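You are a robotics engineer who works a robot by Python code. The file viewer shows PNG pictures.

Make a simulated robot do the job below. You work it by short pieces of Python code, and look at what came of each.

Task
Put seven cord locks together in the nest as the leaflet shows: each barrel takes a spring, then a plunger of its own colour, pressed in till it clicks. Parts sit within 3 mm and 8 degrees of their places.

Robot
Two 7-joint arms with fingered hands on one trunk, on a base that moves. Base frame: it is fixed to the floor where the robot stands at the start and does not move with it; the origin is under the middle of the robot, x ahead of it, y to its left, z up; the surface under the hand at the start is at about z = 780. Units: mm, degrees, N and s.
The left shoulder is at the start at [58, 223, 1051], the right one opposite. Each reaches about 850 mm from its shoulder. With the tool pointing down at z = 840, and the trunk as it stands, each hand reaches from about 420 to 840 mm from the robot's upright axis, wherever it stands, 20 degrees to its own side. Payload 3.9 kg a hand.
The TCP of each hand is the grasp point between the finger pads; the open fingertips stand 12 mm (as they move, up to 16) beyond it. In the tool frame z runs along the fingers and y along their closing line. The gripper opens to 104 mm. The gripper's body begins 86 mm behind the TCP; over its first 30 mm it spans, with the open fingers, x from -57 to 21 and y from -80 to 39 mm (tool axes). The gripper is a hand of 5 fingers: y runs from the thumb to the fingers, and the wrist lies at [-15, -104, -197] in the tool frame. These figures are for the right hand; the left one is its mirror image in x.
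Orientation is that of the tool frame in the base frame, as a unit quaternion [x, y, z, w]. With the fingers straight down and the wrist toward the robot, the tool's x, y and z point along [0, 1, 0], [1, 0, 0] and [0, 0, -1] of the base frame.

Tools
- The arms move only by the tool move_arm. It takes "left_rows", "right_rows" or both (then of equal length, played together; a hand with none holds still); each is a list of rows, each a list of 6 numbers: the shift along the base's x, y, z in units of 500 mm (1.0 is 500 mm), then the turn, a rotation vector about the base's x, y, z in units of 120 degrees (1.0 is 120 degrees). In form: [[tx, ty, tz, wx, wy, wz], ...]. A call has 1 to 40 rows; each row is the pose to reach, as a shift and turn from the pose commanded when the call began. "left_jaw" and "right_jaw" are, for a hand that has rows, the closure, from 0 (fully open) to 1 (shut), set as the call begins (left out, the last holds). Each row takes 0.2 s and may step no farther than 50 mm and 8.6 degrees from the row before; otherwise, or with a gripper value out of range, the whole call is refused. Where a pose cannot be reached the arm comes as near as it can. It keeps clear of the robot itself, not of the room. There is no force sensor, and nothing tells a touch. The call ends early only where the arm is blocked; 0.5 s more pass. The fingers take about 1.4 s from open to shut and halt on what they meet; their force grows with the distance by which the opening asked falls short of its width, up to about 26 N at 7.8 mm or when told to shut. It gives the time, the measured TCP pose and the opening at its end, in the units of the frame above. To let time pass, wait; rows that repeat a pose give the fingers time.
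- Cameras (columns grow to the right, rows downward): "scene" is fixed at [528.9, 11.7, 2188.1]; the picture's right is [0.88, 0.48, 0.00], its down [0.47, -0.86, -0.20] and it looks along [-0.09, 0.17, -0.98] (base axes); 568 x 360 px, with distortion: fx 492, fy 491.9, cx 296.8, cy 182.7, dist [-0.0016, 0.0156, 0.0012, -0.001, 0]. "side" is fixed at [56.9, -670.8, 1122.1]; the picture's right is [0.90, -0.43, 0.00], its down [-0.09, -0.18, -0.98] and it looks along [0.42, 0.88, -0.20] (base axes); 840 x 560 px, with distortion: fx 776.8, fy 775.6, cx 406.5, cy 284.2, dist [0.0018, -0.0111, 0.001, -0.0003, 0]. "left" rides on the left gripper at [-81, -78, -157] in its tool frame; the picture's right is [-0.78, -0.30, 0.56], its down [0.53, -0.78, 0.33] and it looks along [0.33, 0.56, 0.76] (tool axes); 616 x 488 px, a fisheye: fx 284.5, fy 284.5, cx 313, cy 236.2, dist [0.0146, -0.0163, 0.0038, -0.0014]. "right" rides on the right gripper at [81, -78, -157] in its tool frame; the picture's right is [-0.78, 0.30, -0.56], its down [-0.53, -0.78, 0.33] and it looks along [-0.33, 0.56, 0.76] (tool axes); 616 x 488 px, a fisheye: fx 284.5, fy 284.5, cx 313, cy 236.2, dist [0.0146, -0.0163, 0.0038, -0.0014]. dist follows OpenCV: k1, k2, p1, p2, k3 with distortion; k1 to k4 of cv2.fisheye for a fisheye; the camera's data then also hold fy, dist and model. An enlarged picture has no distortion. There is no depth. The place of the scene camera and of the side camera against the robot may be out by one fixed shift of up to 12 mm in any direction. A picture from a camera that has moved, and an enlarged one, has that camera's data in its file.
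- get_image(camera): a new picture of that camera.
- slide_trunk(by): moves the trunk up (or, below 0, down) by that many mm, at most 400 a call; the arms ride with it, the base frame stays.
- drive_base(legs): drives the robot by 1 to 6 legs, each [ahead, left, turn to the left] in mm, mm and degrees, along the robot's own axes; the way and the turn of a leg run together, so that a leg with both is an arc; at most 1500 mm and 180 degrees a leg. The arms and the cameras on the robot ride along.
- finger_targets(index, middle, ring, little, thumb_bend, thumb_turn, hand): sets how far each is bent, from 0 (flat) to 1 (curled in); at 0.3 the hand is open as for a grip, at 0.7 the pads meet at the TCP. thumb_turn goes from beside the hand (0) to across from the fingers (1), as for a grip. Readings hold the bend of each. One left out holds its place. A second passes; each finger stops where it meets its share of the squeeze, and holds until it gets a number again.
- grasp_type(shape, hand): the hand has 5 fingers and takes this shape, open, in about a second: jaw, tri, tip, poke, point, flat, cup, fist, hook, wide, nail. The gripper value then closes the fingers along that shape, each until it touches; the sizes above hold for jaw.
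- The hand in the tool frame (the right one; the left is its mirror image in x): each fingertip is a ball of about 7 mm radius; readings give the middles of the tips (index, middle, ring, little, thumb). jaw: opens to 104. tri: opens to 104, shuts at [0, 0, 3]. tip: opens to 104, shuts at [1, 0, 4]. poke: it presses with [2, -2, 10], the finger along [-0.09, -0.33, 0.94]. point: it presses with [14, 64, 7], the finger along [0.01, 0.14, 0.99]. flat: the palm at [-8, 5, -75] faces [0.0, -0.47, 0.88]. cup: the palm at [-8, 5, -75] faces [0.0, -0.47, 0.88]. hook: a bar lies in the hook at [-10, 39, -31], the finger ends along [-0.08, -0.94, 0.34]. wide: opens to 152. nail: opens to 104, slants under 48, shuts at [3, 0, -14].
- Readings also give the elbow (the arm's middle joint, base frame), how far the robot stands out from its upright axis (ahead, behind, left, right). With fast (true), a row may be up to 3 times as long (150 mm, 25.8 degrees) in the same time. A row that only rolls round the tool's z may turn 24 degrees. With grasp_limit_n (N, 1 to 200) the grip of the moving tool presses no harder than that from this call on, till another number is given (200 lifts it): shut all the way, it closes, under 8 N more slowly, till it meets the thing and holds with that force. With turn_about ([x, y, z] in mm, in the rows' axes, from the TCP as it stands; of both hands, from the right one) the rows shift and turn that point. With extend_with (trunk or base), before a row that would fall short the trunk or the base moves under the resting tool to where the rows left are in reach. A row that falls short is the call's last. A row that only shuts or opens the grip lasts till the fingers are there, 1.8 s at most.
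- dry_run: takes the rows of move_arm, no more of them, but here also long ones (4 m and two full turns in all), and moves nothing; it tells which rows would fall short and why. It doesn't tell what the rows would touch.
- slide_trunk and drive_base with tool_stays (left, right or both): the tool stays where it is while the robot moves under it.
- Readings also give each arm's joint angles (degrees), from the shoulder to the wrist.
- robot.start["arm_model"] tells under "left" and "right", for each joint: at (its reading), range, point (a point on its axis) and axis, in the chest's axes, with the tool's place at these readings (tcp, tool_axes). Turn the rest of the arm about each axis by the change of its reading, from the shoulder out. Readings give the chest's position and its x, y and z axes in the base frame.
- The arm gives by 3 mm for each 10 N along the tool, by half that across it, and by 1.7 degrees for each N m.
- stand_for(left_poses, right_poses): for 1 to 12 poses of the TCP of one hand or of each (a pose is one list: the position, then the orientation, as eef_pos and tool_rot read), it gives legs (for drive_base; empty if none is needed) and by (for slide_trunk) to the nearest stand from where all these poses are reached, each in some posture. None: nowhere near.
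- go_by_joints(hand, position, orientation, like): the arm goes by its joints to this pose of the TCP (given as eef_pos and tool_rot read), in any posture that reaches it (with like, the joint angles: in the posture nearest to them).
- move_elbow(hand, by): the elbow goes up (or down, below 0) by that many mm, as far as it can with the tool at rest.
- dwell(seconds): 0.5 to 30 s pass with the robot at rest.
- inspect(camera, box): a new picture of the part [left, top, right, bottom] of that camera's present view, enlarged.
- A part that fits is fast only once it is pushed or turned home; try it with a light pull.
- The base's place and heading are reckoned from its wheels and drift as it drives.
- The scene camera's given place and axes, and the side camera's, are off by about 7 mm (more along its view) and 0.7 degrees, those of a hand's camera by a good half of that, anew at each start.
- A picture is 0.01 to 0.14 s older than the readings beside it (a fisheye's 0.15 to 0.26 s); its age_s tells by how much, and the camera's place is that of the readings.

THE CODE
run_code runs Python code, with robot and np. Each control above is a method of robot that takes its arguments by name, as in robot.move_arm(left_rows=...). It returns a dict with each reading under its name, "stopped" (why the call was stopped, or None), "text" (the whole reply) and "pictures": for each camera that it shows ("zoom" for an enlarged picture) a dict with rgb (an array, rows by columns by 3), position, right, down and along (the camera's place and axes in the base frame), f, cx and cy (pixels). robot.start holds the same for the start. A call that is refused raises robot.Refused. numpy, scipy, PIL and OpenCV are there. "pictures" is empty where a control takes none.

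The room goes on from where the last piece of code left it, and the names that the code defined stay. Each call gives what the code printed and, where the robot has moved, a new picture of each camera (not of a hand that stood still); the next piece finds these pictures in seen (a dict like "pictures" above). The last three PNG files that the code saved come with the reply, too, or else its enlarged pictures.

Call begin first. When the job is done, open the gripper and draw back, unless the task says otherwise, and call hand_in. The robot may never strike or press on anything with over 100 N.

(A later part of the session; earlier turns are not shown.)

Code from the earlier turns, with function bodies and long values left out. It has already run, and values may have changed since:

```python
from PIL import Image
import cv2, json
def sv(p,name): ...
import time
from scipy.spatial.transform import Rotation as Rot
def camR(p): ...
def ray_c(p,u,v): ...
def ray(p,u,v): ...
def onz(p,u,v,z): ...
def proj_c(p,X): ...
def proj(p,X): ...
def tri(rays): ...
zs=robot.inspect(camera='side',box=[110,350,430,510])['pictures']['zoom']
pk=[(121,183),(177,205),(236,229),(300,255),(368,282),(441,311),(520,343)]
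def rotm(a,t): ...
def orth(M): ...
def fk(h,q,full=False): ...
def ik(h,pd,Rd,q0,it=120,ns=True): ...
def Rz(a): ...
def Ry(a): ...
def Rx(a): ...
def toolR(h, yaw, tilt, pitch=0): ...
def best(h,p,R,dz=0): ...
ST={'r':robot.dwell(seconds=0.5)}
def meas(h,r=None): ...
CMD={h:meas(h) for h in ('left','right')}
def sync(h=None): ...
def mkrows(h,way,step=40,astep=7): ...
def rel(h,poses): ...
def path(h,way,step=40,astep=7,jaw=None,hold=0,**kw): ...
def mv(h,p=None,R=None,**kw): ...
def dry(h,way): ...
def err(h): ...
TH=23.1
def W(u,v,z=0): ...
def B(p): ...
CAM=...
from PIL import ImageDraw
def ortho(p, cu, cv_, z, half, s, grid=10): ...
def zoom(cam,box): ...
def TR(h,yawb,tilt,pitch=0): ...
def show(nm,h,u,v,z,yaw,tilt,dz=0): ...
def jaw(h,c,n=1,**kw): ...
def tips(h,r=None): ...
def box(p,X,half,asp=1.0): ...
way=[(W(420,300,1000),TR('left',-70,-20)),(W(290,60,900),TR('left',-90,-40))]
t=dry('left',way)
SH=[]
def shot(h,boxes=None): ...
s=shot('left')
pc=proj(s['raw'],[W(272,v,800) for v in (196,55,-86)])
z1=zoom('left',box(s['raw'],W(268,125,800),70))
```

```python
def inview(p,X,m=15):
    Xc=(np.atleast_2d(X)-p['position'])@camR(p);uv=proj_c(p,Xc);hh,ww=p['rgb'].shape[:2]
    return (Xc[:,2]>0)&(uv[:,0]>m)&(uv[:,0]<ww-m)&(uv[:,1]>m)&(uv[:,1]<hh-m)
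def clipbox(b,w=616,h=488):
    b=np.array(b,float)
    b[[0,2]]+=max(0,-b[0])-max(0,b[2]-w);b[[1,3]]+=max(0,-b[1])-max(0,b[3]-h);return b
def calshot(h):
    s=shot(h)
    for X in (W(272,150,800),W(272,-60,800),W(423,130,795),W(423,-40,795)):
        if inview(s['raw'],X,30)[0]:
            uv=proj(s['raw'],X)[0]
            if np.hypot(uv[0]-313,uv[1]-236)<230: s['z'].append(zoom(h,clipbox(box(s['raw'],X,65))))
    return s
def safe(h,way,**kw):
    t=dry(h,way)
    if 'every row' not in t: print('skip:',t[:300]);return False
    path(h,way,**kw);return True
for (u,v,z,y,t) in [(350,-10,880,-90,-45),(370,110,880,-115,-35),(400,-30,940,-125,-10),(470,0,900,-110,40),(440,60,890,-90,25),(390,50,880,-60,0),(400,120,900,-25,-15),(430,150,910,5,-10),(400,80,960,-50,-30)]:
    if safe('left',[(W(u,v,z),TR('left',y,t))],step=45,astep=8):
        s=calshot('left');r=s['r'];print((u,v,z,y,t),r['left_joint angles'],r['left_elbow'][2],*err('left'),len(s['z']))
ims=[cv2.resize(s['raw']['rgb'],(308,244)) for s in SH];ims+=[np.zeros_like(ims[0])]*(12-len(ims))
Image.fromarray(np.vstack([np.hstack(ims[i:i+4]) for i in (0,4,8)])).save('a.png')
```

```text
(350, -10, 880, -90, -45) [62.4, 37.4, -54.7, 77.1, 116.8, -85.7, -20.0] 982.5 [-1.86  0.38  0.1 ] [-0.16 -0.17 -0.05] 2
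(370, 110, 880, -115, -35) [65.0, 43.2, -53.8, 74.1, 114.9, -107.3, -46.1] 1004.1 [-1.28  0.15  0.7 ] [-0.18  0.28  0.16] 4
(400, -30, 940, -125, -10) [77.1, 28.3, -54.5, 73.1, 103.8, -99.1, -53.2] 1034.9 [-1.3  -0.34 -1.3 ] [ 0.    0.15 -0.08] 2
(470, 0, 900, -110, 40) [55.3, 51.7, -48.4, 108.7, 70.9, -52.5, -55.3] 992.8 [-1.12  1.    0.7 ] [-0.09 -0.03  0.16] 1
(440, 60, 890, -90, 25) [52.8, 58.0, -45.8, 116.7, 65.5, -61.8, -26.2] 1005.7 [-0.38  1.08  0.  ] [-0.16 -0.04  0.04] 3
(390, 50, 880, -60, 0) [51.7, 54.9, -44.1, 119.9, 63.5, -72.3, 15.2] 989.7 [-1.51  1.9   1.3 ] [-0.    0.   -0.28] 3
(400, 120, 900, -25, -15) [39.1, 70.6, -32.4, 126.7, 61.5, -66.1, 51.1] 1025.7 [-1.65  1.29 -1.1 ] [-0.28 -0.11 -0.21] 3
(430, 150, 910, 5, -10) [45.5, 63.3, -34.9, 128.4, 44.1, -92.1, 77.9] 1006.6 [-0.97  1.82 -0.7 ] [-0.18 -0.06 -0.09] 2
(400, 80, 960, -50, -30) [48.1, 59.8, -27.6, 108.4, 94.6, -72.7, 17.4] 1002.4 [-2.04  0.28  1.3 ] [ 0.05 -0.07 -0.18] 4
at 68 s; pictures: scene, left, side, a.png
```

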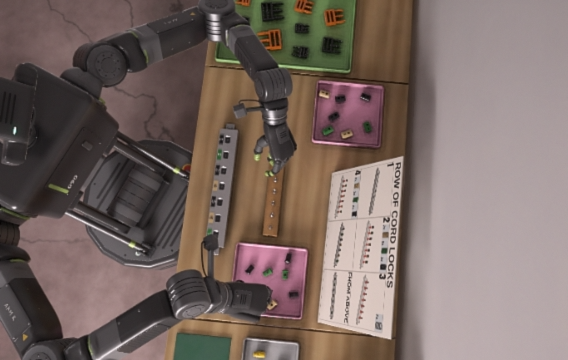

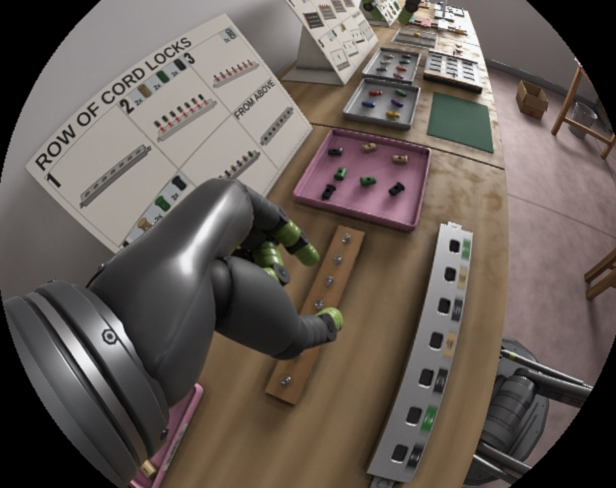

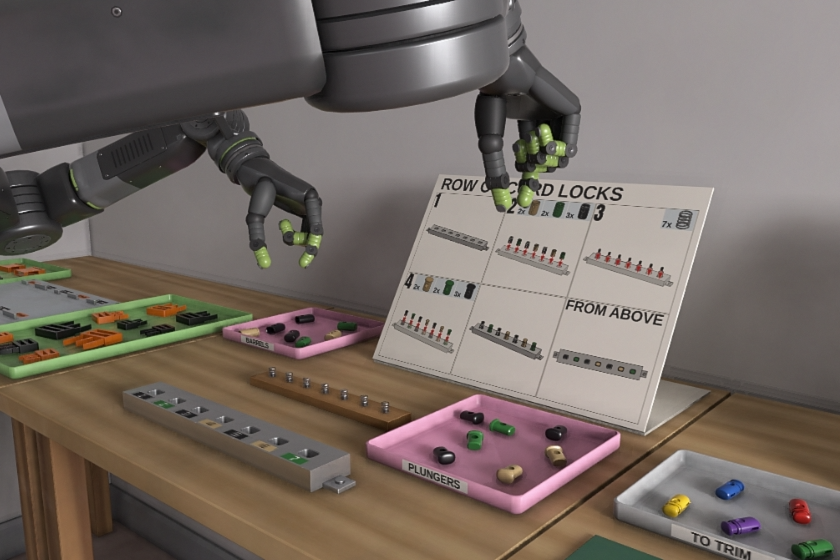

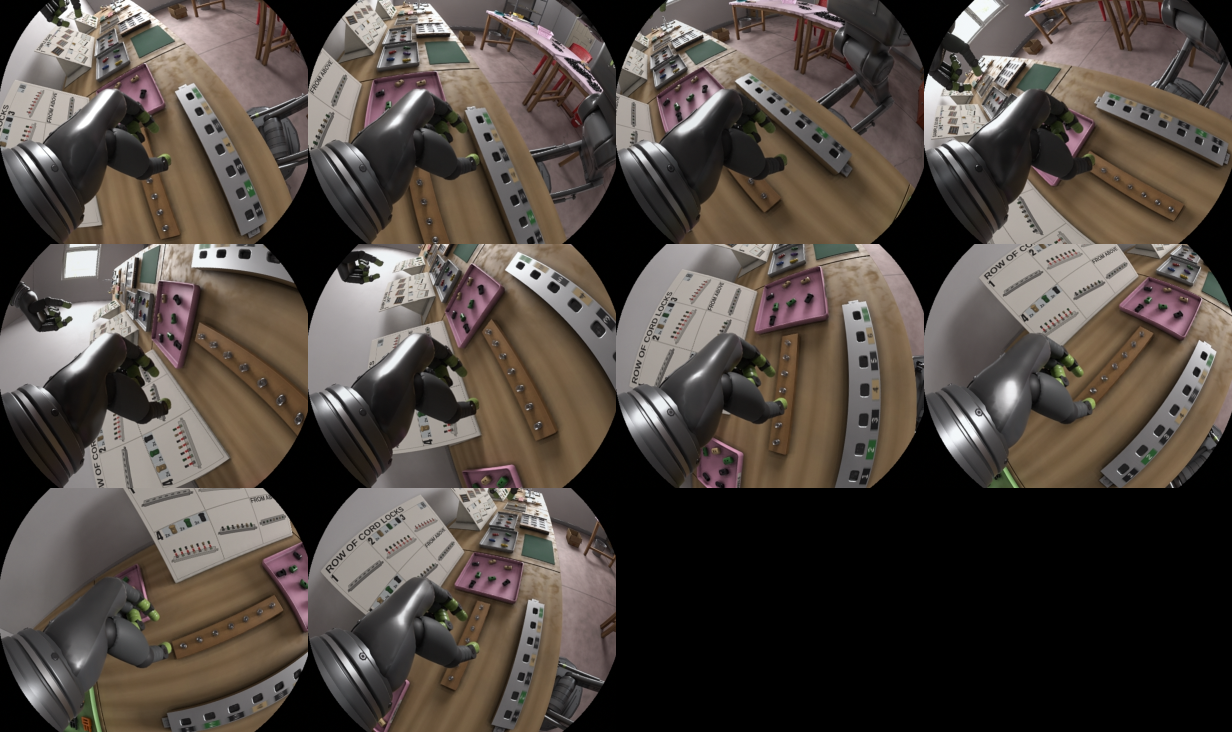

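```python
safe('left',[(W(450,330,960),TR('left',-60,-10))])
jaw('right',0.68)
n0=len(SH)
for (u,v,z,y,t) in [(400,-120,950,20,-10),(370,-50,900,50,-10),(350,40,900,85,-20),(350,20,880,90,-45),(390,60,930,110,-10),(440,20,900,90,30),(380,-40,880,55,10),(400,-100,890,20,-20),(380,-150,900,-10,-10),(330,-100,900,40,10)]:
    if safe('right',[(W(u,v,z),TR('right',y,t))],step=45,astep=8):
        s=calshot('right');r=s['r'];print((u,v,z,y,t),r['right_joint angles'],r['right_elbow'][2],*err('right'),len(s['z']))
ims=[cv2.resize(s['raw']['rgb'],(308,244)) for s in SH[n0:]];ims+=[np.zeros_like(ims[0])]*(12-len(ims))
Image.fromarray(np.vstack([np.hstack(ims[i:i+4]) for i in (0,4,8)])).save('a.png')
```

```text
(400, -120, 950, 20, -10) [91.4, 23.6, -81.0, 88.6, -99.6, 59.6, -153.9] 1106.2 [-1.21 -1.86  0.8 ] [ 0.14 -0.06  0.04] 3
skip: right hand would fall short: row 1 (row 1: joint 7 at its end (1 is at the shoulder); short by 40.0 mm and 14.0 degrees; another posture of the arm reaches the last pose; with extend_with the robot looks for a place from which the rows are in reach)
right fingertips at the last pose, as now bent (ba
skip: right hand would fall short: row 1 (row 1: joint 7 at its end (1 is at the shoulder); short by 133.0 mm and 50.0 degrees; another posture of the arm reaches the last pose; with extend_with the robot looks for a place from which the rows are in reach)
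right fingertips at the last pose, as now bent (b
skip: right hand would fall short: row 1 (row 1: joint 7 at its end (1 is at the shoulder); short by 133.0 mm and 63.0 degrees; the last pose is in reach with the trunk moved by -100.0 mm; with extend_with the robot looks for a place from which the rows are in reach)
right fingertips at the last pose, as 
skip: right hand would fall short: row 1 (row 1: joint 7 at its end (1 is at the shoulder); short by 152.0 mm and 76.0 degrees; no clear posture reaches the last pose from here; it does with the base 100.0 mm ahead and 0.0 to the left; it does with the tool turned by [30.0, -1.0, -4.0] degrees about the b
skip: right hand would fall short: row 1 (row 1: joint 7 at its end (1 is at the shoulder); short by 109.0 mm and 57.0 degrees; another posture of the arm reaches the last pose; with extend_with the robot looks for a place from which the rows are in reach)
right fingertips at the last pose, as now bent (b
skip: right hand would fall short: row 1 (row 1: joint 7 at its end (1 is at the shoulder); short by 20.0 mm and 7.0 degrees; another posture of the arm reaches the last pose; with extend_with the robot looks for a place from which the rows are in reach)
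right fingertips at the last pose, as now bent (bas
(400, -100, 890, 20, -20) [82.6, 22.7, -80.3, 84.4, -95.8, 52.8, -157.8] 1055.1 [-0.56 -1.95  1.9 ] [-0.18  0.18  0.01] 3
(380, -150, 900, -10, -10) [88.1, 27.8, -86.2, 101.9, -125.6, 67.1, -110.4] 1088.1 [-1.48 -2.01  2.2 ] [-0.33 -0.22  0.18] 2
(330, -100, 900, 40, 10) [93.5, 27.7, -92.4, 109.5, -115.2, 55.7, -157.1] 1112.2 [-0.67 -2.09  1.2 ] [ 0.12 -0.05  0.21] 3
at 79 s; pictures: scene, right, left, side, a.png
```

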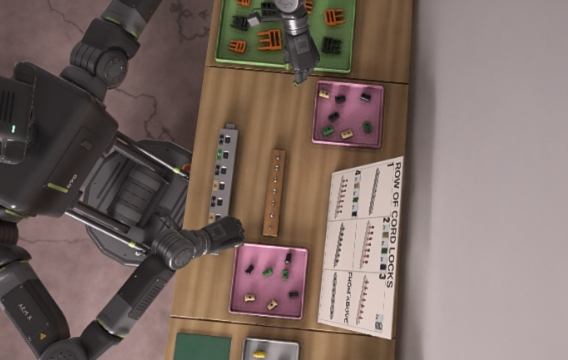

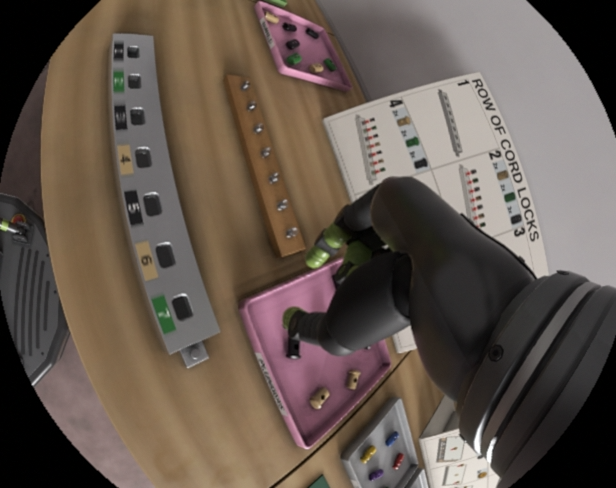

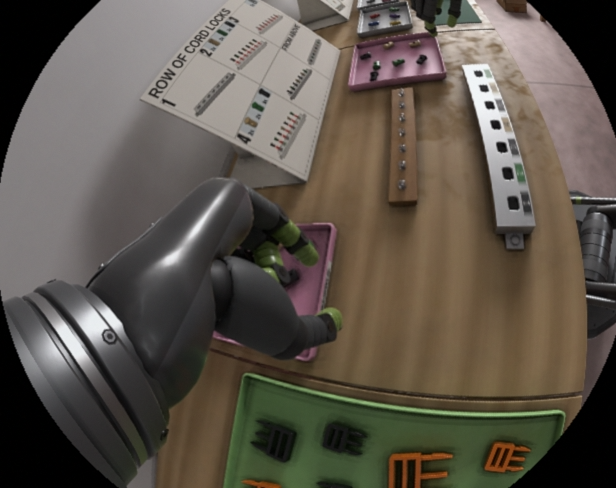

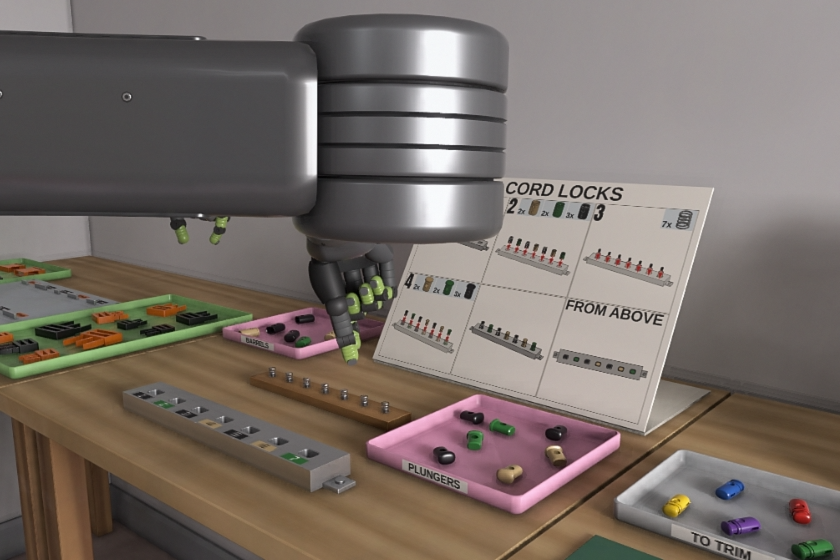

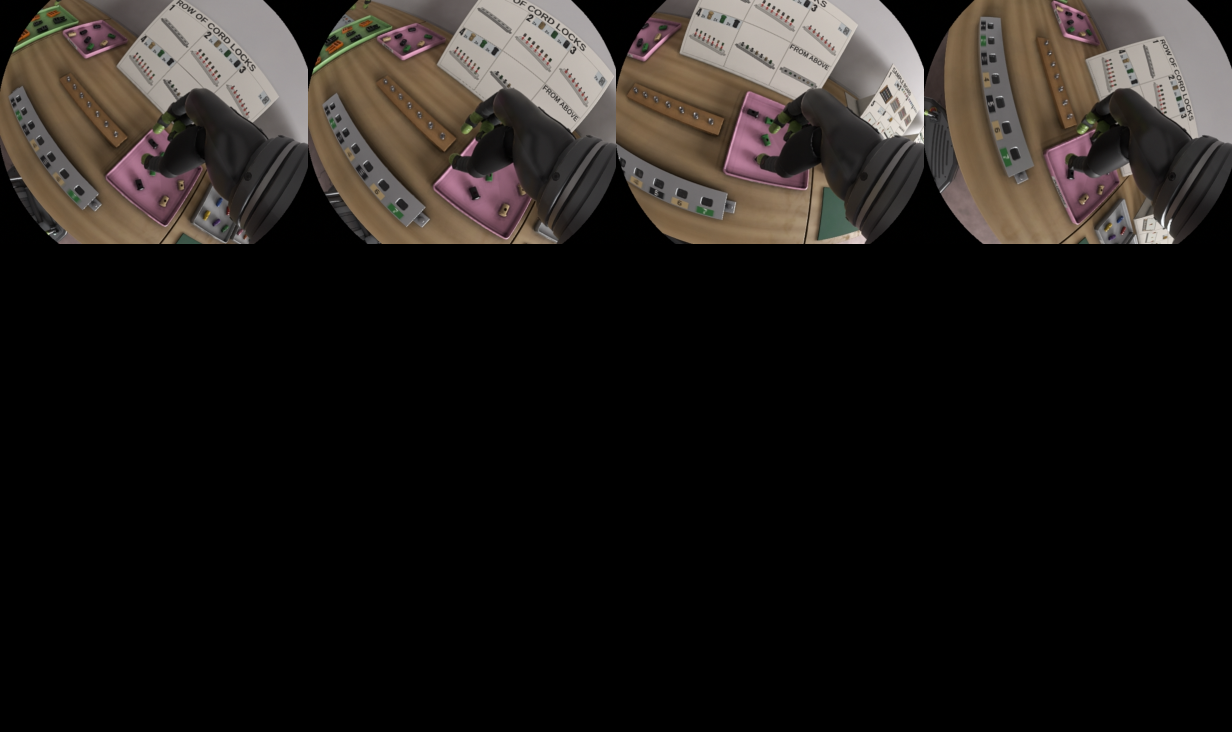

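```python
def gbj(h,p,R,like=None):
    kw={} if like is None else dict(like=[float(x) for x in like])
    r=robot.go_by_joints(hand=h,position=[float(x) for x in p],orientation=[float(x) for x in Rot.from_matrix(R).as_quat()],**kw)
    ST['r']=r
    if r['stopped']: print('STOPPED',r['stopped']);sync(h)
    else: CMD[h]=(np.array(p,float),R)
    return r
safe('right',[(W(340,-150,1040),TR('right',30,0))])
r=gbj('right',W(340,-150,1040),TR('right',70,0),like=[80,30,-60,100,80,-80,-10]);print(r['right_joint angles'],err('right'))
n0=len(SH)
for (u,v,z,y,t) in [(370,-50,900,55,-10),(350,20,900,85,-15),(330,-40,890,90,-40),(350,0,930,110,-10),(430,0,900,90,30),(380,-40,880,65,10),(330,-60,900,70,0)]:
    if safe('right',[(W(u,v,z),TR('right',y,t))],step=45,astep=8):
        s=calshot('right');r=s['r'];print((u,v,z,y,t),r['right_joint angles'],r['right_elbow'][2],*err('right'),len(s['z']))
```

```text
[85.1, 19.5, -51.3, 82.2, 95.5, -92.3, -31.4] (array([ 1.31, -0.92,  1.2 ]), array([-0.23, -0.01, -0.12]))
(370, -50, 900, 55, -10) [73.2, 10.3, -61.1, 79.5, 82.8, -75.6, -15.1] 1006.8 [ 0.95 -0.17  0.6 ] [-0.01 -0.08  0.03] 4
(350, 20, 900, 85, -15) [78.7, -5.1, -66.0, 57.9, 99.2, -86.9, -43.5] 1035.8 [ 0.81 -1.41 -0.7 ] [-0.07  0.12  0.01] 4
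(330, -40, 890, 90, -40) [85.3, -20.4, -75.0, 9.0, 115.2, -110.7, -64.0] 1075.5 [ 0.47  4.42 -0.3 ] [ 0.69 -1.4  -0.42] 4
(350, 0, 930, 110, -10) [92.7, -8.0, -83.2, 48.2, 121.4, -91.4, -72.2] 1105.7 [-1.14  3.58  0.7 ] [ 1.13 -1.06 -0.42] 4
(430, 0, 900, 90, 30) [90.1, 8.7, -90.7, 81.0, 92.2, -41.0, -54.6] 1092.2 [0.08 3.2  0.8 ] [ 0.55 -1.28 -0.08] 3
(380, -40, 880, 65, 10) [93.5, 14.6, -95.6, 89.5, 86.6, -45.2, -15.5] 1109.3 [-0.23  1.6   0.8 ] [ 0.29 -1.6  -0.37] 4
(330, -60, 900, 70, 0) [92.5, 20.7, -90.4, 92.8, 101.4, -53.8, -25.8] 1104.9 [-0.78  3.42  0.7 ] [ 0.27 -1.6  -0.46] 4
at 99 s; pictures: scene, right, side, 230_zoom.png, 231_zoom.png, 232_zoom.png
```

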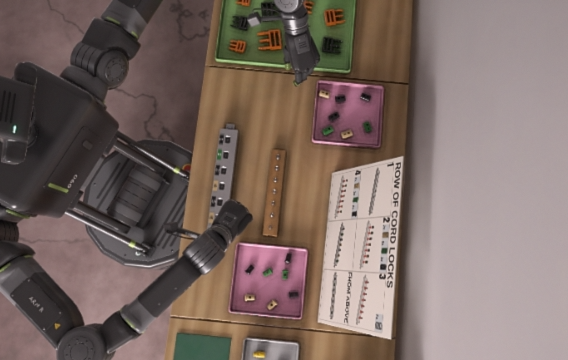

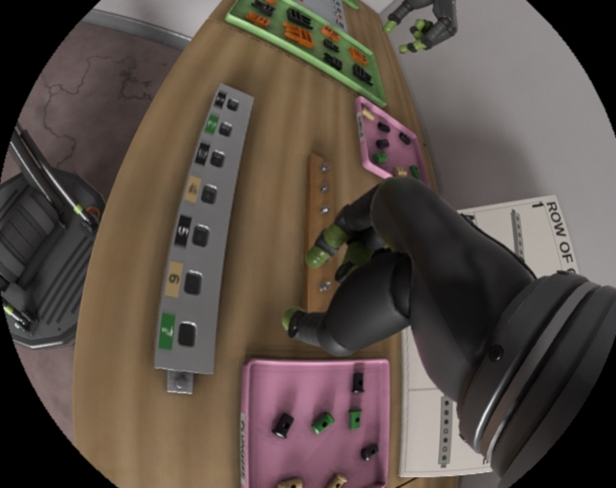

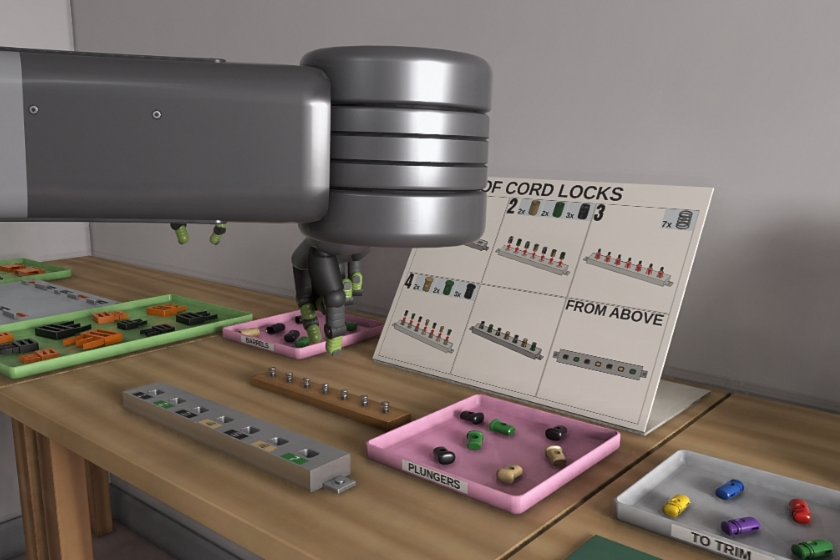

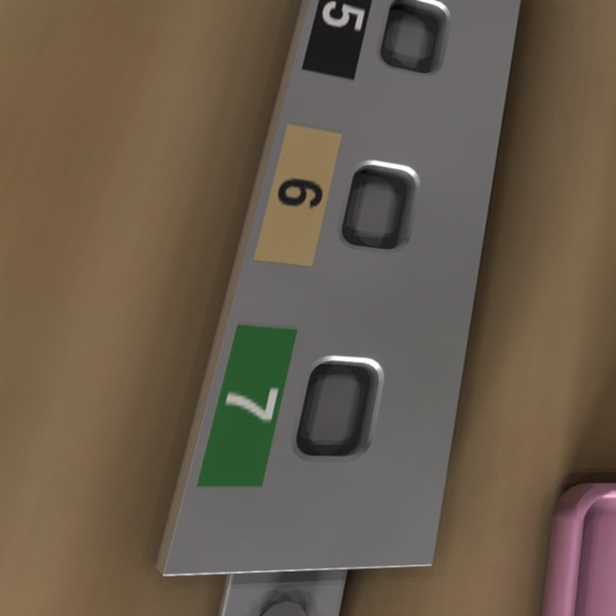

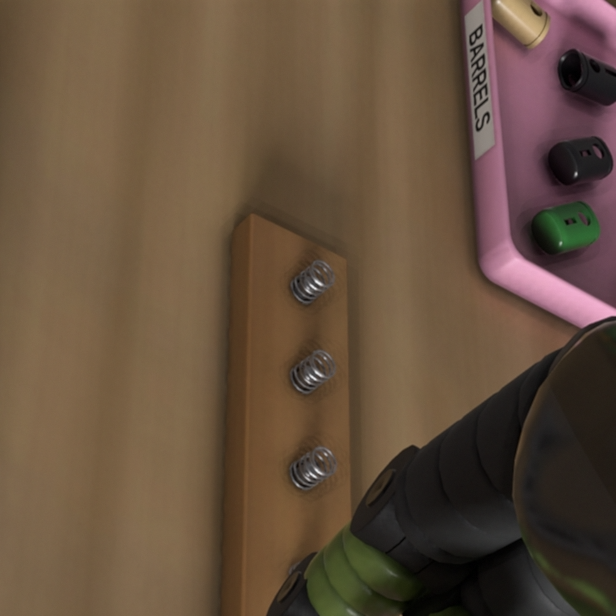

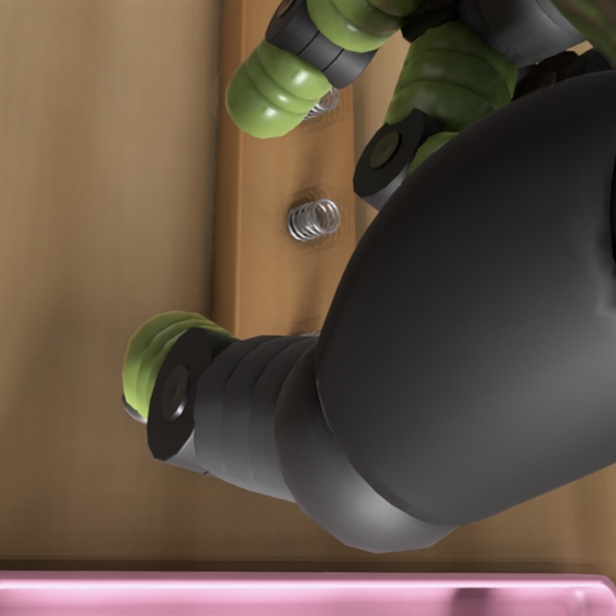

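```python
from scipy.optimize import least_squares
from scipy.ndimage import map_coordinates, gaussian_filter
def camR(p):
    if 'R' not in p: p['R']=orth(np.array([p['right'],p['down'],p['along']]).T)
    return p['R']
def proj_c(p,X):
    X=np.atleast_2d(X).astype(float);fx=p['f'];fy=p.get('fy',fx)
    if p.get('model')=='fisheye':
        r=np.hypot(X[:,0],X[:,1])+1e-9; th=np.arctan2(r,X[:,2]); k=p['dist']
        td=th*(1+k[0]*th**2+k[1]*th**4+k[2]*th**6+k[3]*th**8)
        return np.c_[fx*td*X[:,0]/r+p['cx'],fy*td*X[:,1]/r+p['cy']]
    x=X[:,0]/X[:,2];y=X[:,1]/X[:,2]
    if 'dist' in p:
        k1,k2,p1,p2,k3=p['dist'];r2=x*x+y*y;g=1+k1*r2+k2*r2**2+k3*r2**3
        x,y=x*g+2*p1*x*y+p2*(r2+2*x*x),y*g+p1*(r2+2*y*y)+2*p2*x*y
    return np.c_[fx*x+p['cx'],fy*y+p['cy']]
def rv2m(v): return cv2.Rodrigues(np.radians(np.asarray(v,float)))[0]
def m2rv(M): return np.degrees(Rot.from_matrix(M).as_rotvec())
def withpose(p,o,R):
    q=dict(p);q['position']=np.array(o,float);q['R']=R;return q
def prep(p):
    if 'F' not in p:
        F=p['rgb'].astype(np.float32);p['F']=cv2.GaussianBlur(np.sqrt(F+8)*16,(0,0),0.7)
    return p['F']
def profiles(p,uv,n,rad,tl=1.5,ds=0.5):
    F=prep(p);s=np.arange(-rad-1,rad+1+1e-6,ds);t=np.c_[-n[:,1],n[:,0]];acc=0
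    for k in (-tl,0,tl):
        Q=(uv[:,None,:]+s[None,:,None]*n[:,None,:]+k*t[:,None,:]).astype(np.float32)
        acc=acc+cv2.remap(F,Q[...,0],Q[...,1],cv2.INTER_LINEAR,borderMode=cv2.BORDER_REPLICATE)
    acc/=3;k=int(round(1/ds))
    G=np.linalg.norm(acc[:,2*k:]-acc[:,:-2*k],axis=2)/2
    return s[k:-k],G
def findedge(p,uv,n,rad,thr=2.5,sig=None):
    s,G=profiles(p,uv,n,rad);sig=sig or rad
    pk=np.zeros_like(G,bool);pk[:,1:-1]=(G[:,1:-1]>=G[:,:-2])&(G[:,1:-1]>=G[:,2:])
    sc=np.where(pk&(G>thr),np.sqrt(G)*np.exp(-0.5*(s/sig)**2),0);j=np.clip(sc.argmax(1),1,len(s)-2);i=np.arange(len(j))
    a,b,c=G[i,j-1],G[i,j],G[i,j+1];d=np.clip(0.5*(a-c)/np.minimum(a-2*b+c,-1e-6),-1,1)
    return s[j]+d*(s[1]-s[0]),sc[i,j]>0,b
def normals(p,X,T):
    uv=proj(p,X);t=proj(p,X+0.3*T)-uv;L=np.linalg.norm(t,axis=1);t/=L[:,None]+1e-9
    return uv,np.c_[t[:,1],-t[:,0]],L/0.3
HP=np.array([(-50,290),(85,275),(135,220),(205,172),(250,175),(328,245),(322,275),(300,285),(350,305),(348,340),(300,368),(225,345),(180,420),(130,520),(-50,520)],np.float32)
def handmask(cam,p,X,rawp):
    if cam not in('left','right'): return np.ones(len(X),bool)
    uv=proj_c(rawp,(X-p['position'])@camR(p))
    ok=np.hypot(uv[:,0]-313,uv[:,1]-236)<295
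    if cam=='right': uv=np.c_[626-uv[:,0],uv[:,1]]
    return ok&np.array([cv2.pointPolygonTest(HP,(float(a),float(b)),False)<0 for a,b in uv])
# static model
G0=dict(nu=273.,nv=44.,nz=800.,nyaw=-0.3,nL=349.,nW=53.5,pit=47.2,la0=-12.7,la1=-24.7,lh=16.2,bu=420.,bv=43.,bz=793.,byaw=-0.3,bL=250.,bW=40.,nH=20.)
GK=list(G0)
def seg(a,b,n,m=0.08):
    a=np.array(a,float);b=np.array(b,float);t=np.linspace(m,1-m,n)[:,None];return a+(b-a)*t,np.tile((b-a)/np.linalg.norm(b-a),(n,1))
def rect(a0,a1,b0,b1,na,nb,z=0,m=0.1):
    S=[seg((a0,b0,z),(a0,b1,z),nb,m/3),seg((a1,b0,z),(a1,b1,z),nb,m/3),seg((a0,b0,z),(a1,b0,z),na,m*2),seg((a0,b1,z),(a1,b1,z),na,m*2)]
    return np.vstack([s[0] for s in S]),np.vstack([s[1] for s in S])
def static(g):
    P=[rect(-g['nW']/2,g['nW']/2,-g['nL']/2,g['nL']/2,10,40)]
    for k in range(-3,4): P.append(rect(g['la1'],g['la0'],k*g['pit']-g['lh'],k*g['pit']+g['lh'],3,6,m=0.15))
    Rn=Rz(TH+g['nyaw']);X=np.vstack([a for a,b in P])@Rn.T+W(g['nu'],g['nv'],g['nz']);T=np.vstack([b for a,b in P])@Rn.T
    a,b=rect(-g['bW']/2,g['bW']/2,-g['bL']/2,g['bL']/2,8,24);Rb=Rz(TH+g['byaw'])
    return np.vstack([X,a@Rb.T+W(g['bu'],g['bv'],g['bz'])]),np.vstack([T,b@Rb.T]),np.r_[np.ones(len(X)),np.full(len(a),0.5)]
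def coarse(p,X,T,ok,rad):
    uv,n,L=normals(p,X[ok],T[ok]);s,G=profiles(p,uv,n,rad*1.5);G=np.sqrt(np.minimum(G,25));bs=None
    for dx in np.arange(-rad,rad+.1,max(0.5,rad/20)):
        for dy in np.arange(-rad,rad+.1,max(0.5,rad/20)):
            j=np.clip(np.round((n@[dx,dy]-s[0])/0.5).astype(int),0,len(s)-1);sc=G[np.arange(len(j)),j].sum()
            if bs is None or sc>bs[0]: bs=(sc,dx,dy)
    return np.array(bs[1:])
def draw(p,X,col=(255,255,0),im=None,sc=1):
    I=im or Image.fromarray(p['rgb']).resize((int(p['rgb'].shape[1]*sc),int(p['rgb'].shape[0]*sc)),Image.BICUBIC);d=ImageDraw.Draw(I)
    for u,v in (proj(p,X)+0.5)*sc-0.5:
        if abs(u)<5000 and abs(v)<5000: d.ellipse([u-0.6,v-0.6,u+0.6,v+0.6],fill=col)
    return I
X,T,w=static(G0)
for s in SH:
    p=s['raw'];ok=inview(p,X,5)&handmask(s['h'],p,X,p)&(w==1)
    s['shift']=coarse(p,X,T,ok,12);print(s['h'],ok.sum(),s['shift'])
side_raw=robot.get_image(camera='side')['pictures']['side']
print(coarse(side_raw,X,T,w==1,20))
draw(SH[0]['raw'],X,sc=1.5).save('a.png');draw(SH[-1]['raw'],X,sc=1.5).save('b.png');draw(side_raw,X).save('c.png')
```

```text
left 219 [-0.  -1.2]
left 201 [ 0.6 -1.2]
left 208 [-0.6 -3.6]
left 216 [ 2.4 -2.4]
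left 61 [ 2.4 -4.8]
left 149 [ 1.2 -3. ]
left 202 [-0.6 -0.6]
left 224 [ 0.6 -3. ]
left 104 [ 2.4 -3.6]
left 224 [ 1.2 -3. ]
right 225 [3.6 6. ]
right 226 [ 0.6 -1.8]
right 113 [9.6 1.2]
right 226 [ 3.  10.2]
right 226 [-0.   7.8]
right 226 [-0.  -3.6]
right 215 [ 0.6 -3.6]
right 226 [ 0.6 -0.6]
right 158 [-9.6  5.4]
right 226 [-2.4  9.6]
right 226 [-1.8  8.4]
[6. 5.]
at 99 s; pictures: a.png, b.png, c.png
```

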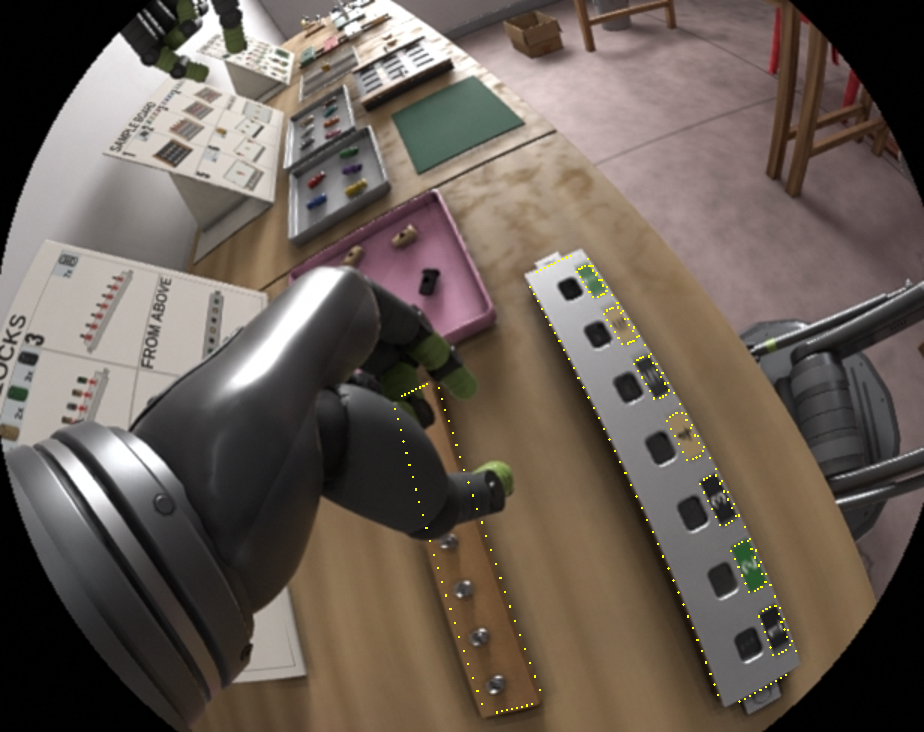

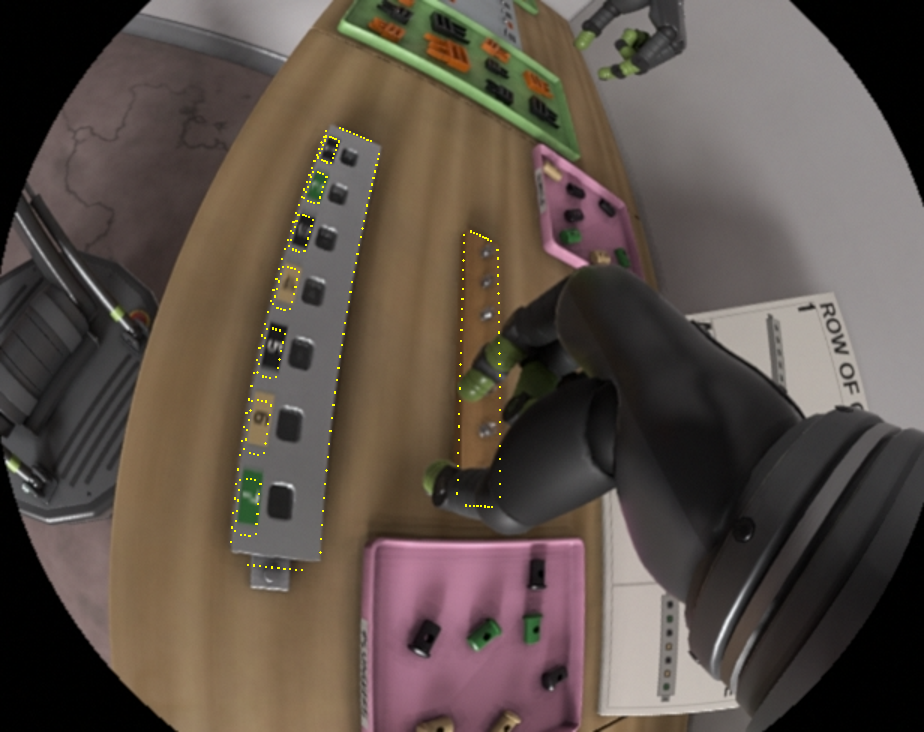

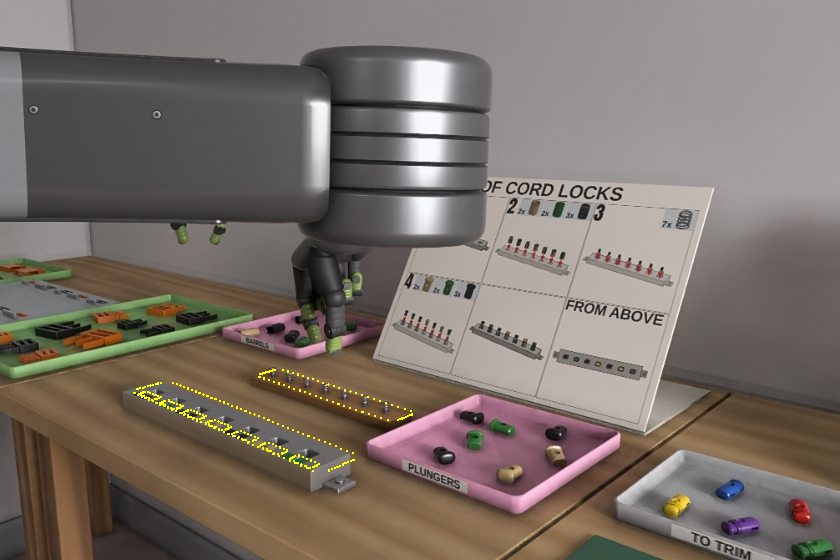

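```python
def app(o,R,d): # d: translation (base), rotation deg about camera axes
    return o+d[:3],R@rv2m(d[3:])
def collect(cam,pics,rawp,o,R,X,T,w,radmm,minrad=1.5,extra=None):
    obs=[]
    for p0 in pics:
        prep(p0);p=withpose(p0,o,R);ok=inview(p,X,6)
        if extra is not None: ok&=extra(p,X)
        if ok.sum()==0: continue
        idx=np.where(ok)[0];idx=idx[handmask(cam,p,X[idx],rawp)]
        if len(idx)<4: continue
        uv,n,L=normals(p,X[idx],T[idx]);rad=max(minrad,radmm*np.median(L))
        d,good,g=findedge(p,uv,n,np.ceil(rad*2)/2)
        obs.append(dict(p=p0,idx=idx[good],n=n[good],m=(uv+n*d[:,None])[good],w=w[idx][good],g=g[good]))
    return obs
def resid(obs,o,R,X):
    return np.concatenate([np.sum((proj_c(b['p'],(X[b['idx']]-o)@R)-b['m'])*b['n'],1)*b['w'] for b in obs]) if obs else np.zeros(0)
def gn(f,x0,it=3,c=0.6,nprior=0,eps=1e-3):
    x=np.array(x0,float)
    for _ in range(it):
        r=f(x);J=np.array([(f(x+eps*e)-r)/eps for e in np.eye(len(x))]).T
        wt=1/(1+(r/c)**2)
        if nprior: wt[-nprior:]=1
        x=x-np.linalg.solve(J.T@(J*wt[:,None])+1e-9*np.eye(len(x)),J.T@(wt*r))
    return x
def fitcam(cam,pics,rawp,o0,R0,X,T,w,d0=None,rads=(3,2,1.2,1),sig=(4,0.5),extra=None):
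    d=np.zeros(6) if d0 is None else np.array(d0,float);S=np.r_[[sig[0]]*3,[sig[1]]*3]
    for rd in rads:
        obs=collect(cam,pics,rawp,*app(o0,R0,d),X,T,w,rd,extra=extra)
        d=gn(lambda x:np.r_[resid(obs,*app(o0,R0,x),X),x/S],d,it=3,c=max(0.6,rd/2),nprior=6)
    r=resid(obs,*app(o0,R0,d),X);g=np.concatenate([b['g'] for b in obs]) if obs else np.zeros(0)
    return d,float(np.sum(np.sqrt(np.minimum(g,25))/(1+(r/0.5)**2))),r
t=time.time()
for s in SH:
    p=s['raw'];bs=None
    for du,dv in [(0,0),(0,4),(0,-4),(0,8),(0,-8),(3,0),(-3,0),(3,5),(-3,5),(3,-5),(-3,-5)]:
        o=fitcam(s['h'],[p],p,p['position'],camR(p),X,T,w,d0=np.r_[W(du,dv),0,0,0])
        if bs is None or o[1]>bs[1]: bs=o
    s['d']=bs[0];print(s['h'],camR(p).T@bs[0][:3],bs[0][3:],round(bs[1]),len(bs[2]),np.median(abs(bs[2])).round(2))
print(time.time()-t)
def pocket(k,g=None,z=0):
    g=g or GM; return Rz(TH+g['nyaw'])@np.array([0,(4-k)*g['pit'],z])+W(g['nu'],g['nv'],g['nz'])
GM=dict(G0)
PK=np.array([pocket(k) for k in range(1,8)])
ds=gn(lambda x:np.r_[(proj(withpose(zs,*app(zs['position'],camR(zs),x)),PK)-np.array(pk)).ravel(),x/np.r_[[8]*3,[.7]*3]],np.zeros(6),it=5,c=5,nprior=6);print(ds)
side_z=[zs]+[zoom('side',b) for b in ([115,365,255,459],[225,410,365,504],[245,350,415,445])]
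ds,sc,r=fitcam('side',side_z,side_raw,zs['position'],camR(zs),X,T,w,d0=ds,sig=(8,.7));print(ds,sc,np.median(abs(r)))
draw(withpose(zs,*app(zs['position'],camR(zs),ds)),X).save('a.png')
```

```text
left [-0.39 -0.41  2.24] [-0.17  0.17  0.03] 668 199 0.18
left [ 0.12  0.13 -1.82] [-0.25 -0.02  0.32] 513 175 0.21
left [-2.17 -0.02  0.34] [-0.68  0.35  0.17] 594 191 0.23
left [-1.68  1.43  1.41] [-0.08 -0.55 -0.09] 567 204 0.27
left [-3.16 -2.4   0.17] [-0.49  0.15  0.31] 349 98 0.09
left [-2.67  0.18 -0.58] [-0.63  0.08  0.47] 615 172 0.2
left [-0.7  -2.12  0.52] [-0.44  0.25  0.2 ] 684 204 0.25
left [-1.54  3.23  0.47] [-0.1   0.23  0.1 ] 753 213 0.18
left [-1.39  1.09 -0.84] [-0.24  0.05  0.17] 413 122 0.15
left [-1.29  1.26 -1.13] [-0.09  0.08  0.23] 699 216 0.21
right [ 4.11  2.52 -3.27] [ 0.12  0.35 -0.37] 615 218 0.26
right [ 4.65  2.65 -3.51] [ 0.06 -0.1  -0.2 ] 695 227 0.23
right [4.02 3.06 2.46] [-0.37  0.09 -0.62] 381 139 0.33
right [ 5.08  5.81 -2.5 ] [ 0.12 -0.49 -0.24] 642 232 0.32
right [ 1.4   3.28 -3.68] [ 0.1   0.22 -0.36] 706 219 0.18
right [ 0.17  2.96 -1.82] [-0.11 -0.06 -0.2 ] 611 194 0.21
right [ 0.06  2.5  -3.39] [-0.05  0.03 -0.14] 568 189 0.2
right [ 1.26 -0.75 -2.68] [-0.2  -0.14 -0.23] 591 201 0.25
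right [ 0.76  6.01 -0.12] [ 0.49 -0.39  0.52] 526 184 0.28
right [ 1.67  5.35 -2.38] [ 0.26 -0.13 -0.07] 688 204 0.22
right [ 1.33  4.43 -5.68] [ 0.18  0.01 -0.03] 603 206 0.35
9.24036979675293
[  6.11 -14.75  -1.87   0.21   0.07   0.45]
[  0.43 -17.45  -4.97   0.56   0.3    0.05] 1209.4315772639832 0.4985978547070806
at 99 s; pictures: a.png
```

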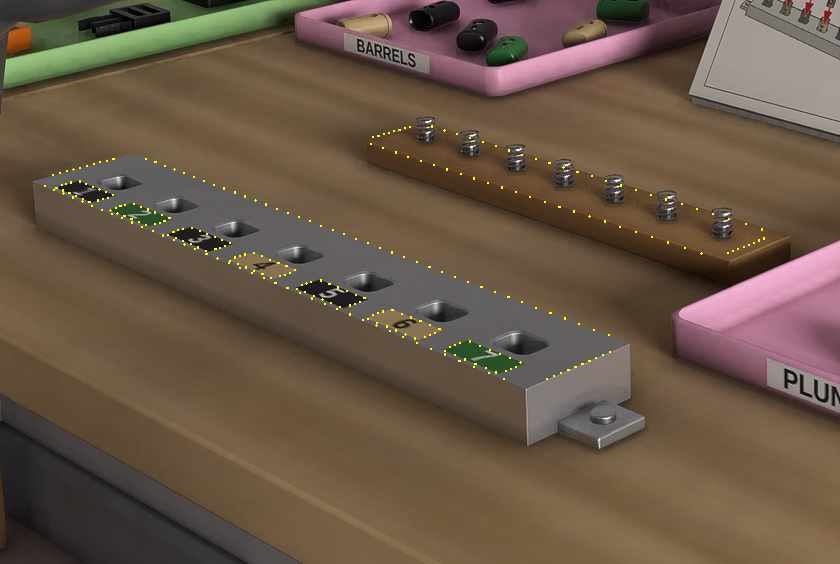

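```python
NOM={h:(np.array([81. if h=='right' else -81.,-78,-157]),CAM[h][1].copy()) for h in CAM}
# mean given mount from the readings
for h in NOM:
    A=np.array([meas(h,s['r'])[1].T@(s['raw']['position']-meas(h,s['r'])[0]) for s in SH if s['h']==h])
    Bq=Rot.from_matrix([meas(h,s['r'])[1].T@camR(s['raw']) for s in SH if s['h']==h]);m=Bq.mean()
    print(h,A.mean(0),A.std(0),np.degrees((Bq*m.inv()).as_rotvec()).std(0));NOM[h]=(A.mean(0),m.as_matrix())
def campose(h,p,R,he,nz=np.zeros(6)):
    p=p+nz[:3];R=rv2m(nz[3:])@R
    return p+R@(NOM[h][0]+he[:3]),R@NOM[h][1]@rv2m(he[3:])
HE={h:np.zeros(6) for h in NOM};gv=np.array([G0[k] for k in GK]);gv0=gv.copy()
gv[GK.index('bv')]=41;gv[GK.index('bL')]=252
for s in SH:
    o,R=app(s['raw']['position'],camR(s['raw']),s['d']);p,Rt=meas(s['h'],s['r'])
    Rn=R@NOM[s['h']][1].T;s['nz']=np.r_[o-Rn@NOM[s['h']][0]-p,m2rv(Rn@Rt.T)]
SN=np.r_[[0.8]*3,[0.15]*3];PW=0.5
def BA(rad,iters=3):
    global gv,ds
    X,T,w=static(dict(zip(GK,gv)))
    for s in SH:
        s['obs']=collect(s['h'],[s['raw']]+s['z'],s['raw'],*campose(s['h'],*meas(s['h'],s['r']),HE[s['h']],s['nz']),X,T,w,rad)
    sob=collect('side',side_z,side_raw,*app(zs['position'],camR(zs),ds),X,T,w,rad)
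    ng=len(gv);N=ng+18+6*len(SH)
    for it in range(iters):
        H=np.zeros((N,N));b=np.zeros(N);X=static(dict(zip(GK,gv)))[0]
        dX=[static(dict(zip(GK,gv+1e-3*e)))[0] for e in np.eye(ng)];allr=[]
        def add(r,J,ix):
            wt=PW**2/(1+(r/0.6)**2);H[np.ix_(ix,ix)]+=J.T@(J*wt[:,None]);b[ix]+=J.T@(wt*r);allr.append(r)
        for i,s in enumerate(SH):
            h=s['h'];p,R=meas(h,s['r']);f=lambda he,nz,X_:resid(s['obs'],*campose(h,p,R,he,nz),X_)
            r=f(HE[h],s['nz'],X);E=np.eye(6)*1e-3
            J=np.array([f(HE[h],s['nz'],x)-r for x in dX]+[f(HE[h]+e,s['nz'],X)-r for e in E]+[f(HE[h],s['nz']+e,X)-r for e in E]).T/1e-3
            o=ng+(0 if h=='left' else 6);ix=np.r_[0:ng,o:o+6,ng+18+6*i:ng+24+6*i];add(r,J,ix)
            k=ix[-6:];H[k,k]+=1/SN**2;b[k]+=s['nz']/SN**2
        f=lambda d,X_:resid(sob,*app(zs['position'],camR(zs),d),X_);r=f(ds,X)
        add(r,np.array([f(ds,x)-r for x in dX]+[f(ds+e,X)-r for e in E]).T/1e-3,np.r_[0:ng,ng+12:ng+18])
        k=np.arange(ng);H[k,k]+=1/25.;b[k]+=(gv-gv0)/25.
        k=np.arange(ng,ng+18);S=np.r_[[4]*3,[.5]*3,[4]*3,[.5]*3,[12]*3,[.7]*3];H[k,k]+=1/S**2;b[k]+=np.r_[HE['left'],HE['right'],ds]/S**2
        dx=-np.linalg.solve(H,b);gv=gv+dx[:ng];HE['left']=HE['left']+dx[ng:ng+6];HE['right']=HE['right']+dx[ng+6:ng+12];ds=ds+dx[ng+12:ng+18]
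        for i,s in enumerate(SH): s['nz']=s['nz']+dx[ng+18+6*i:ng+24+6*i]
    return np.median(abs(np.concatenate(allr))),np.sqrt(np.diag(np.linalg.inv(H)))[:ng+18]
for rad in (2.5,2,1.5,1.2,1,0.8,0.8):
    m,sd=BA(rad);print(rad,m.round(3),gv)
GM=dict(zip(GK,gv));print({k:round(v,2) for k,v in GM.items()});print(HE,ds);print(sd)
for s in SH:
    o,R=campose(s['h'],*meas(s['h'],s['r']),HE[s['h']],s['nz']);g=s['raw']
    print(s['h'],s['nz'],'| vs given cam',camR(g).T@(o-g['position']),m2rv(camR(g).T@R))
X,T,w=static(GM)
draw(withpose(zs,*app(zs['position'],camR(zs),ds)),X).save('a.png')
s=SH[6];draw(withpose(s['z'][-1],*campose(s['h'],*meas(s['h'],s['r']),HE[s['h']],s['nz'])),X).save('b.png')
```

```text
right [  80.71  -77.47 -157.24] [0.65 0.78 0.62] [0.07 0.05 0.09]
left [ -80.51  -78.79 -157.87] [0.95 0.94 0.95] [0.08 0.09 0.08]
2.5 0.413 [274.7   44.98 802.11  -0.34 342.27  52.28  46.33 -12.2  -24.14  15.94 419.83  42.22 795.14  -0.33 248.24  40.51  20.  ]
2 0.318 [274.58  45.05 801.74  -0.3  342.32  52.29  46.34 -12.19 -24.14  15.98 420.25  42.39 794.62  -0.27 248.45  41.48  20.  ]
1.5 0.278 [274.49  45.06 801.6   -0.3  342.    52.25  46.29 -12.18 -24.13  15.98 420.72  42.56 794.13  -0.16 248.51  42.72  20.  ]
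1.2 0.263 [274.49  45.03 801.66  -0.29 341.74  52.22  46.26 -12.17 -24.11  15.97 421.17  42.77 793.72  -0.16 248.82  43.66  20.  ]
1 0.25 [274.54  44.97 801.78  -0.3  341.51  52.18  46.23 -12.16 -24.1   15.96 421.55  43.   793.25  -0.21 249.24  44.29  20.  ]
0.8 0.246 [274.59  44.96 801.8   -0.3  341.42  52.17  46.22 -12.15 -24.09  15.96 421.65  43.14 793.06  -0.24 249.48  44.48  20.  ]
0.8 0.25 [274.58  44.96 801.76  -0.29 341.43  52.17  46.22 -12.15 -24.09  15.96 421.75  43.31 792.8   -0.25 249.73  44.64  20.  ]
{'nu': np.float64(274.58), 'nv': np.float64(44.96), 'nz': np.float64(801.76), 'nyaw': np.float64(-0.29), 'nL': np.float64(341.43), 'nW': np.float64(52.17), 'pit': np.float64(46.22), 'la0': np.float64(-12.15), 'la1': np.float64(-24.09), 'lh': np.float64(15.96), 'bu': np.float64(421.75), 'bv': np.float64(43.31), 'bz': np.float64(792.8), 'byaw': np.float64(-0.25), 'bL': np.float64(249.73), 'bW': np.float64(44.64), 'nH': np.float64(20.0)}
{'right': array([-3.02, -2.34,  1.89,  0.45,  0.08, -0.07]), 'left': array([ 1.48,  2.24,  2.94, -0.52,  0.03,  0.33])} [ 3.64  0.84 -7.39  0.42  0.42  0.1 ]
[0.36 0.35 0.64 0.1  0.84 0.13 0.11 0.04 0.07 0.05 0.38 0.42 0.68 0.11 0.7  0.18 5.   0.6  0.58 0.62 0.09 0.1  0.1  0.51 0.49 0.62 0.08 0.09 0.09 2.02 2.27
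 1.82 0.09 0.13 0.05]
left [ 0.38  0.2  -0.05  0.02 -0.03  0.02] | vs given cam [ 1.67 -0.    4.52] [-0.55 -0.    0.4 ]
left [-0.16 -0.36  0.13 -0.07  0.02 -0.03] | vs given cam [0.56 0.09 4.38] [-0.52 -0.07  0.31]
left [-0.07  0.86 -0.22  0.05 -0.   -0.07] | vs given cam [-1.13 -0.01  4.19] [-0.65  0.1   0.26]
left [-0.23  0.05 -0.29 -0.    0.03  0.04] | vs given cam [-1.22 -0.07  4.97] [-0.48 -0.01  0.24]
left [ 0.03 -0.05  0.14  0.   -0.01 -0.01] | vs given cam [-2.31 -0.55  4.28] [-0.66  0.02  0.55]
left [-0.57  0.08  0.46  0.02  0.01  0.04] | vs given cam [-0.94 -0.13  3.56] [-0.51  0.15  0.26]
left [ 0.12 -0.8  -0.48 -0.07 -0.   -0.03] | vs given cam [ 0.53 -0.94  2.56] [-0.45 -0.08  0.25]
left [ 0.43  0.21  0.49  0.03  0.01 -0.02] | vs given cam [0.39 0.98 4.41] [-0.45  0.16  0.36]
left [-0.49  0.02 -0.03  0.02  0.04  0.04] | vs given cam [0.96 1.71 3.11] [-0.47  0.01  0.33]
left [ 0.45  0.03 -0.46  0.03 -0.03  0.01] | vs given cam [-0.23 -0.95  3.97] [-0.51  0.    0.41]
right [ 0.2  -0.06 -0.42 -0.03 -0.06 -0.02] | vs given cam [0.62 4.46 1.92] [ 0.6   0.16 -0.11]
right [ 0.06  0.31 -0.26  0.06 -0.03  0.04] | vs given cam [0.67 3.83 0.39] [ 0.48 -0.01 -0.1 ]
right [ 0.26 -0.12 -0.12  0.05 -0.07  0.07] | vs given cam [1.53 5.   0.86] [ 0.45  0.1  -0.  ]
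right [-0.11 -0.57  0.32  0.04 -0.02 -0.01] | vs given cam [0.92 4.27 0.9 ] [ 0.47  0.15 -0.15]
right [-0.56 -0.06  0.18  0.05  0.06  0.13] | vs given cam [0.56 4.2  1.58] [ 0.51  0.07 -0.09]
right [-0.55  0.42  0.21  0.04  0.04  0.01] | vs given cam [0.75 4.66 0.93] [ 0.45 -0.03 -0.04]
right [ 0.03 -0.78  0.17 -0.03  0.04 -0.01] | vs given cam [0.44 4.17 1.73] [ 0.42  0.01 -0.1 ]
right [ 0.35  0.21  0.06 -0.01 -0.04 -0.07] | vs given cam [0.28 2.91 2.14] [ 0.45  0.05 -0.02]
right [ 0.   -0.03  0.42  0.   -0.06 -0.09] | vs given cam [0.9  3.54 1.12] [ 0.39  0.09 -0.1 ]
right [-0.23  0.89 -0.08 -0.04 -0.01 -0.15] | vs given cam [-0.15  4.28  1.31] [ 0.45  0.15 -0.04]
right [ 0.58 -0.54 -0.18 -0.05 -0.03  0.06] | vs given cam [ 0.1   3.72 -0.28] [ 0.39  0.15 -0.  ]
at 99 s; pictures: a.png, b.png
```

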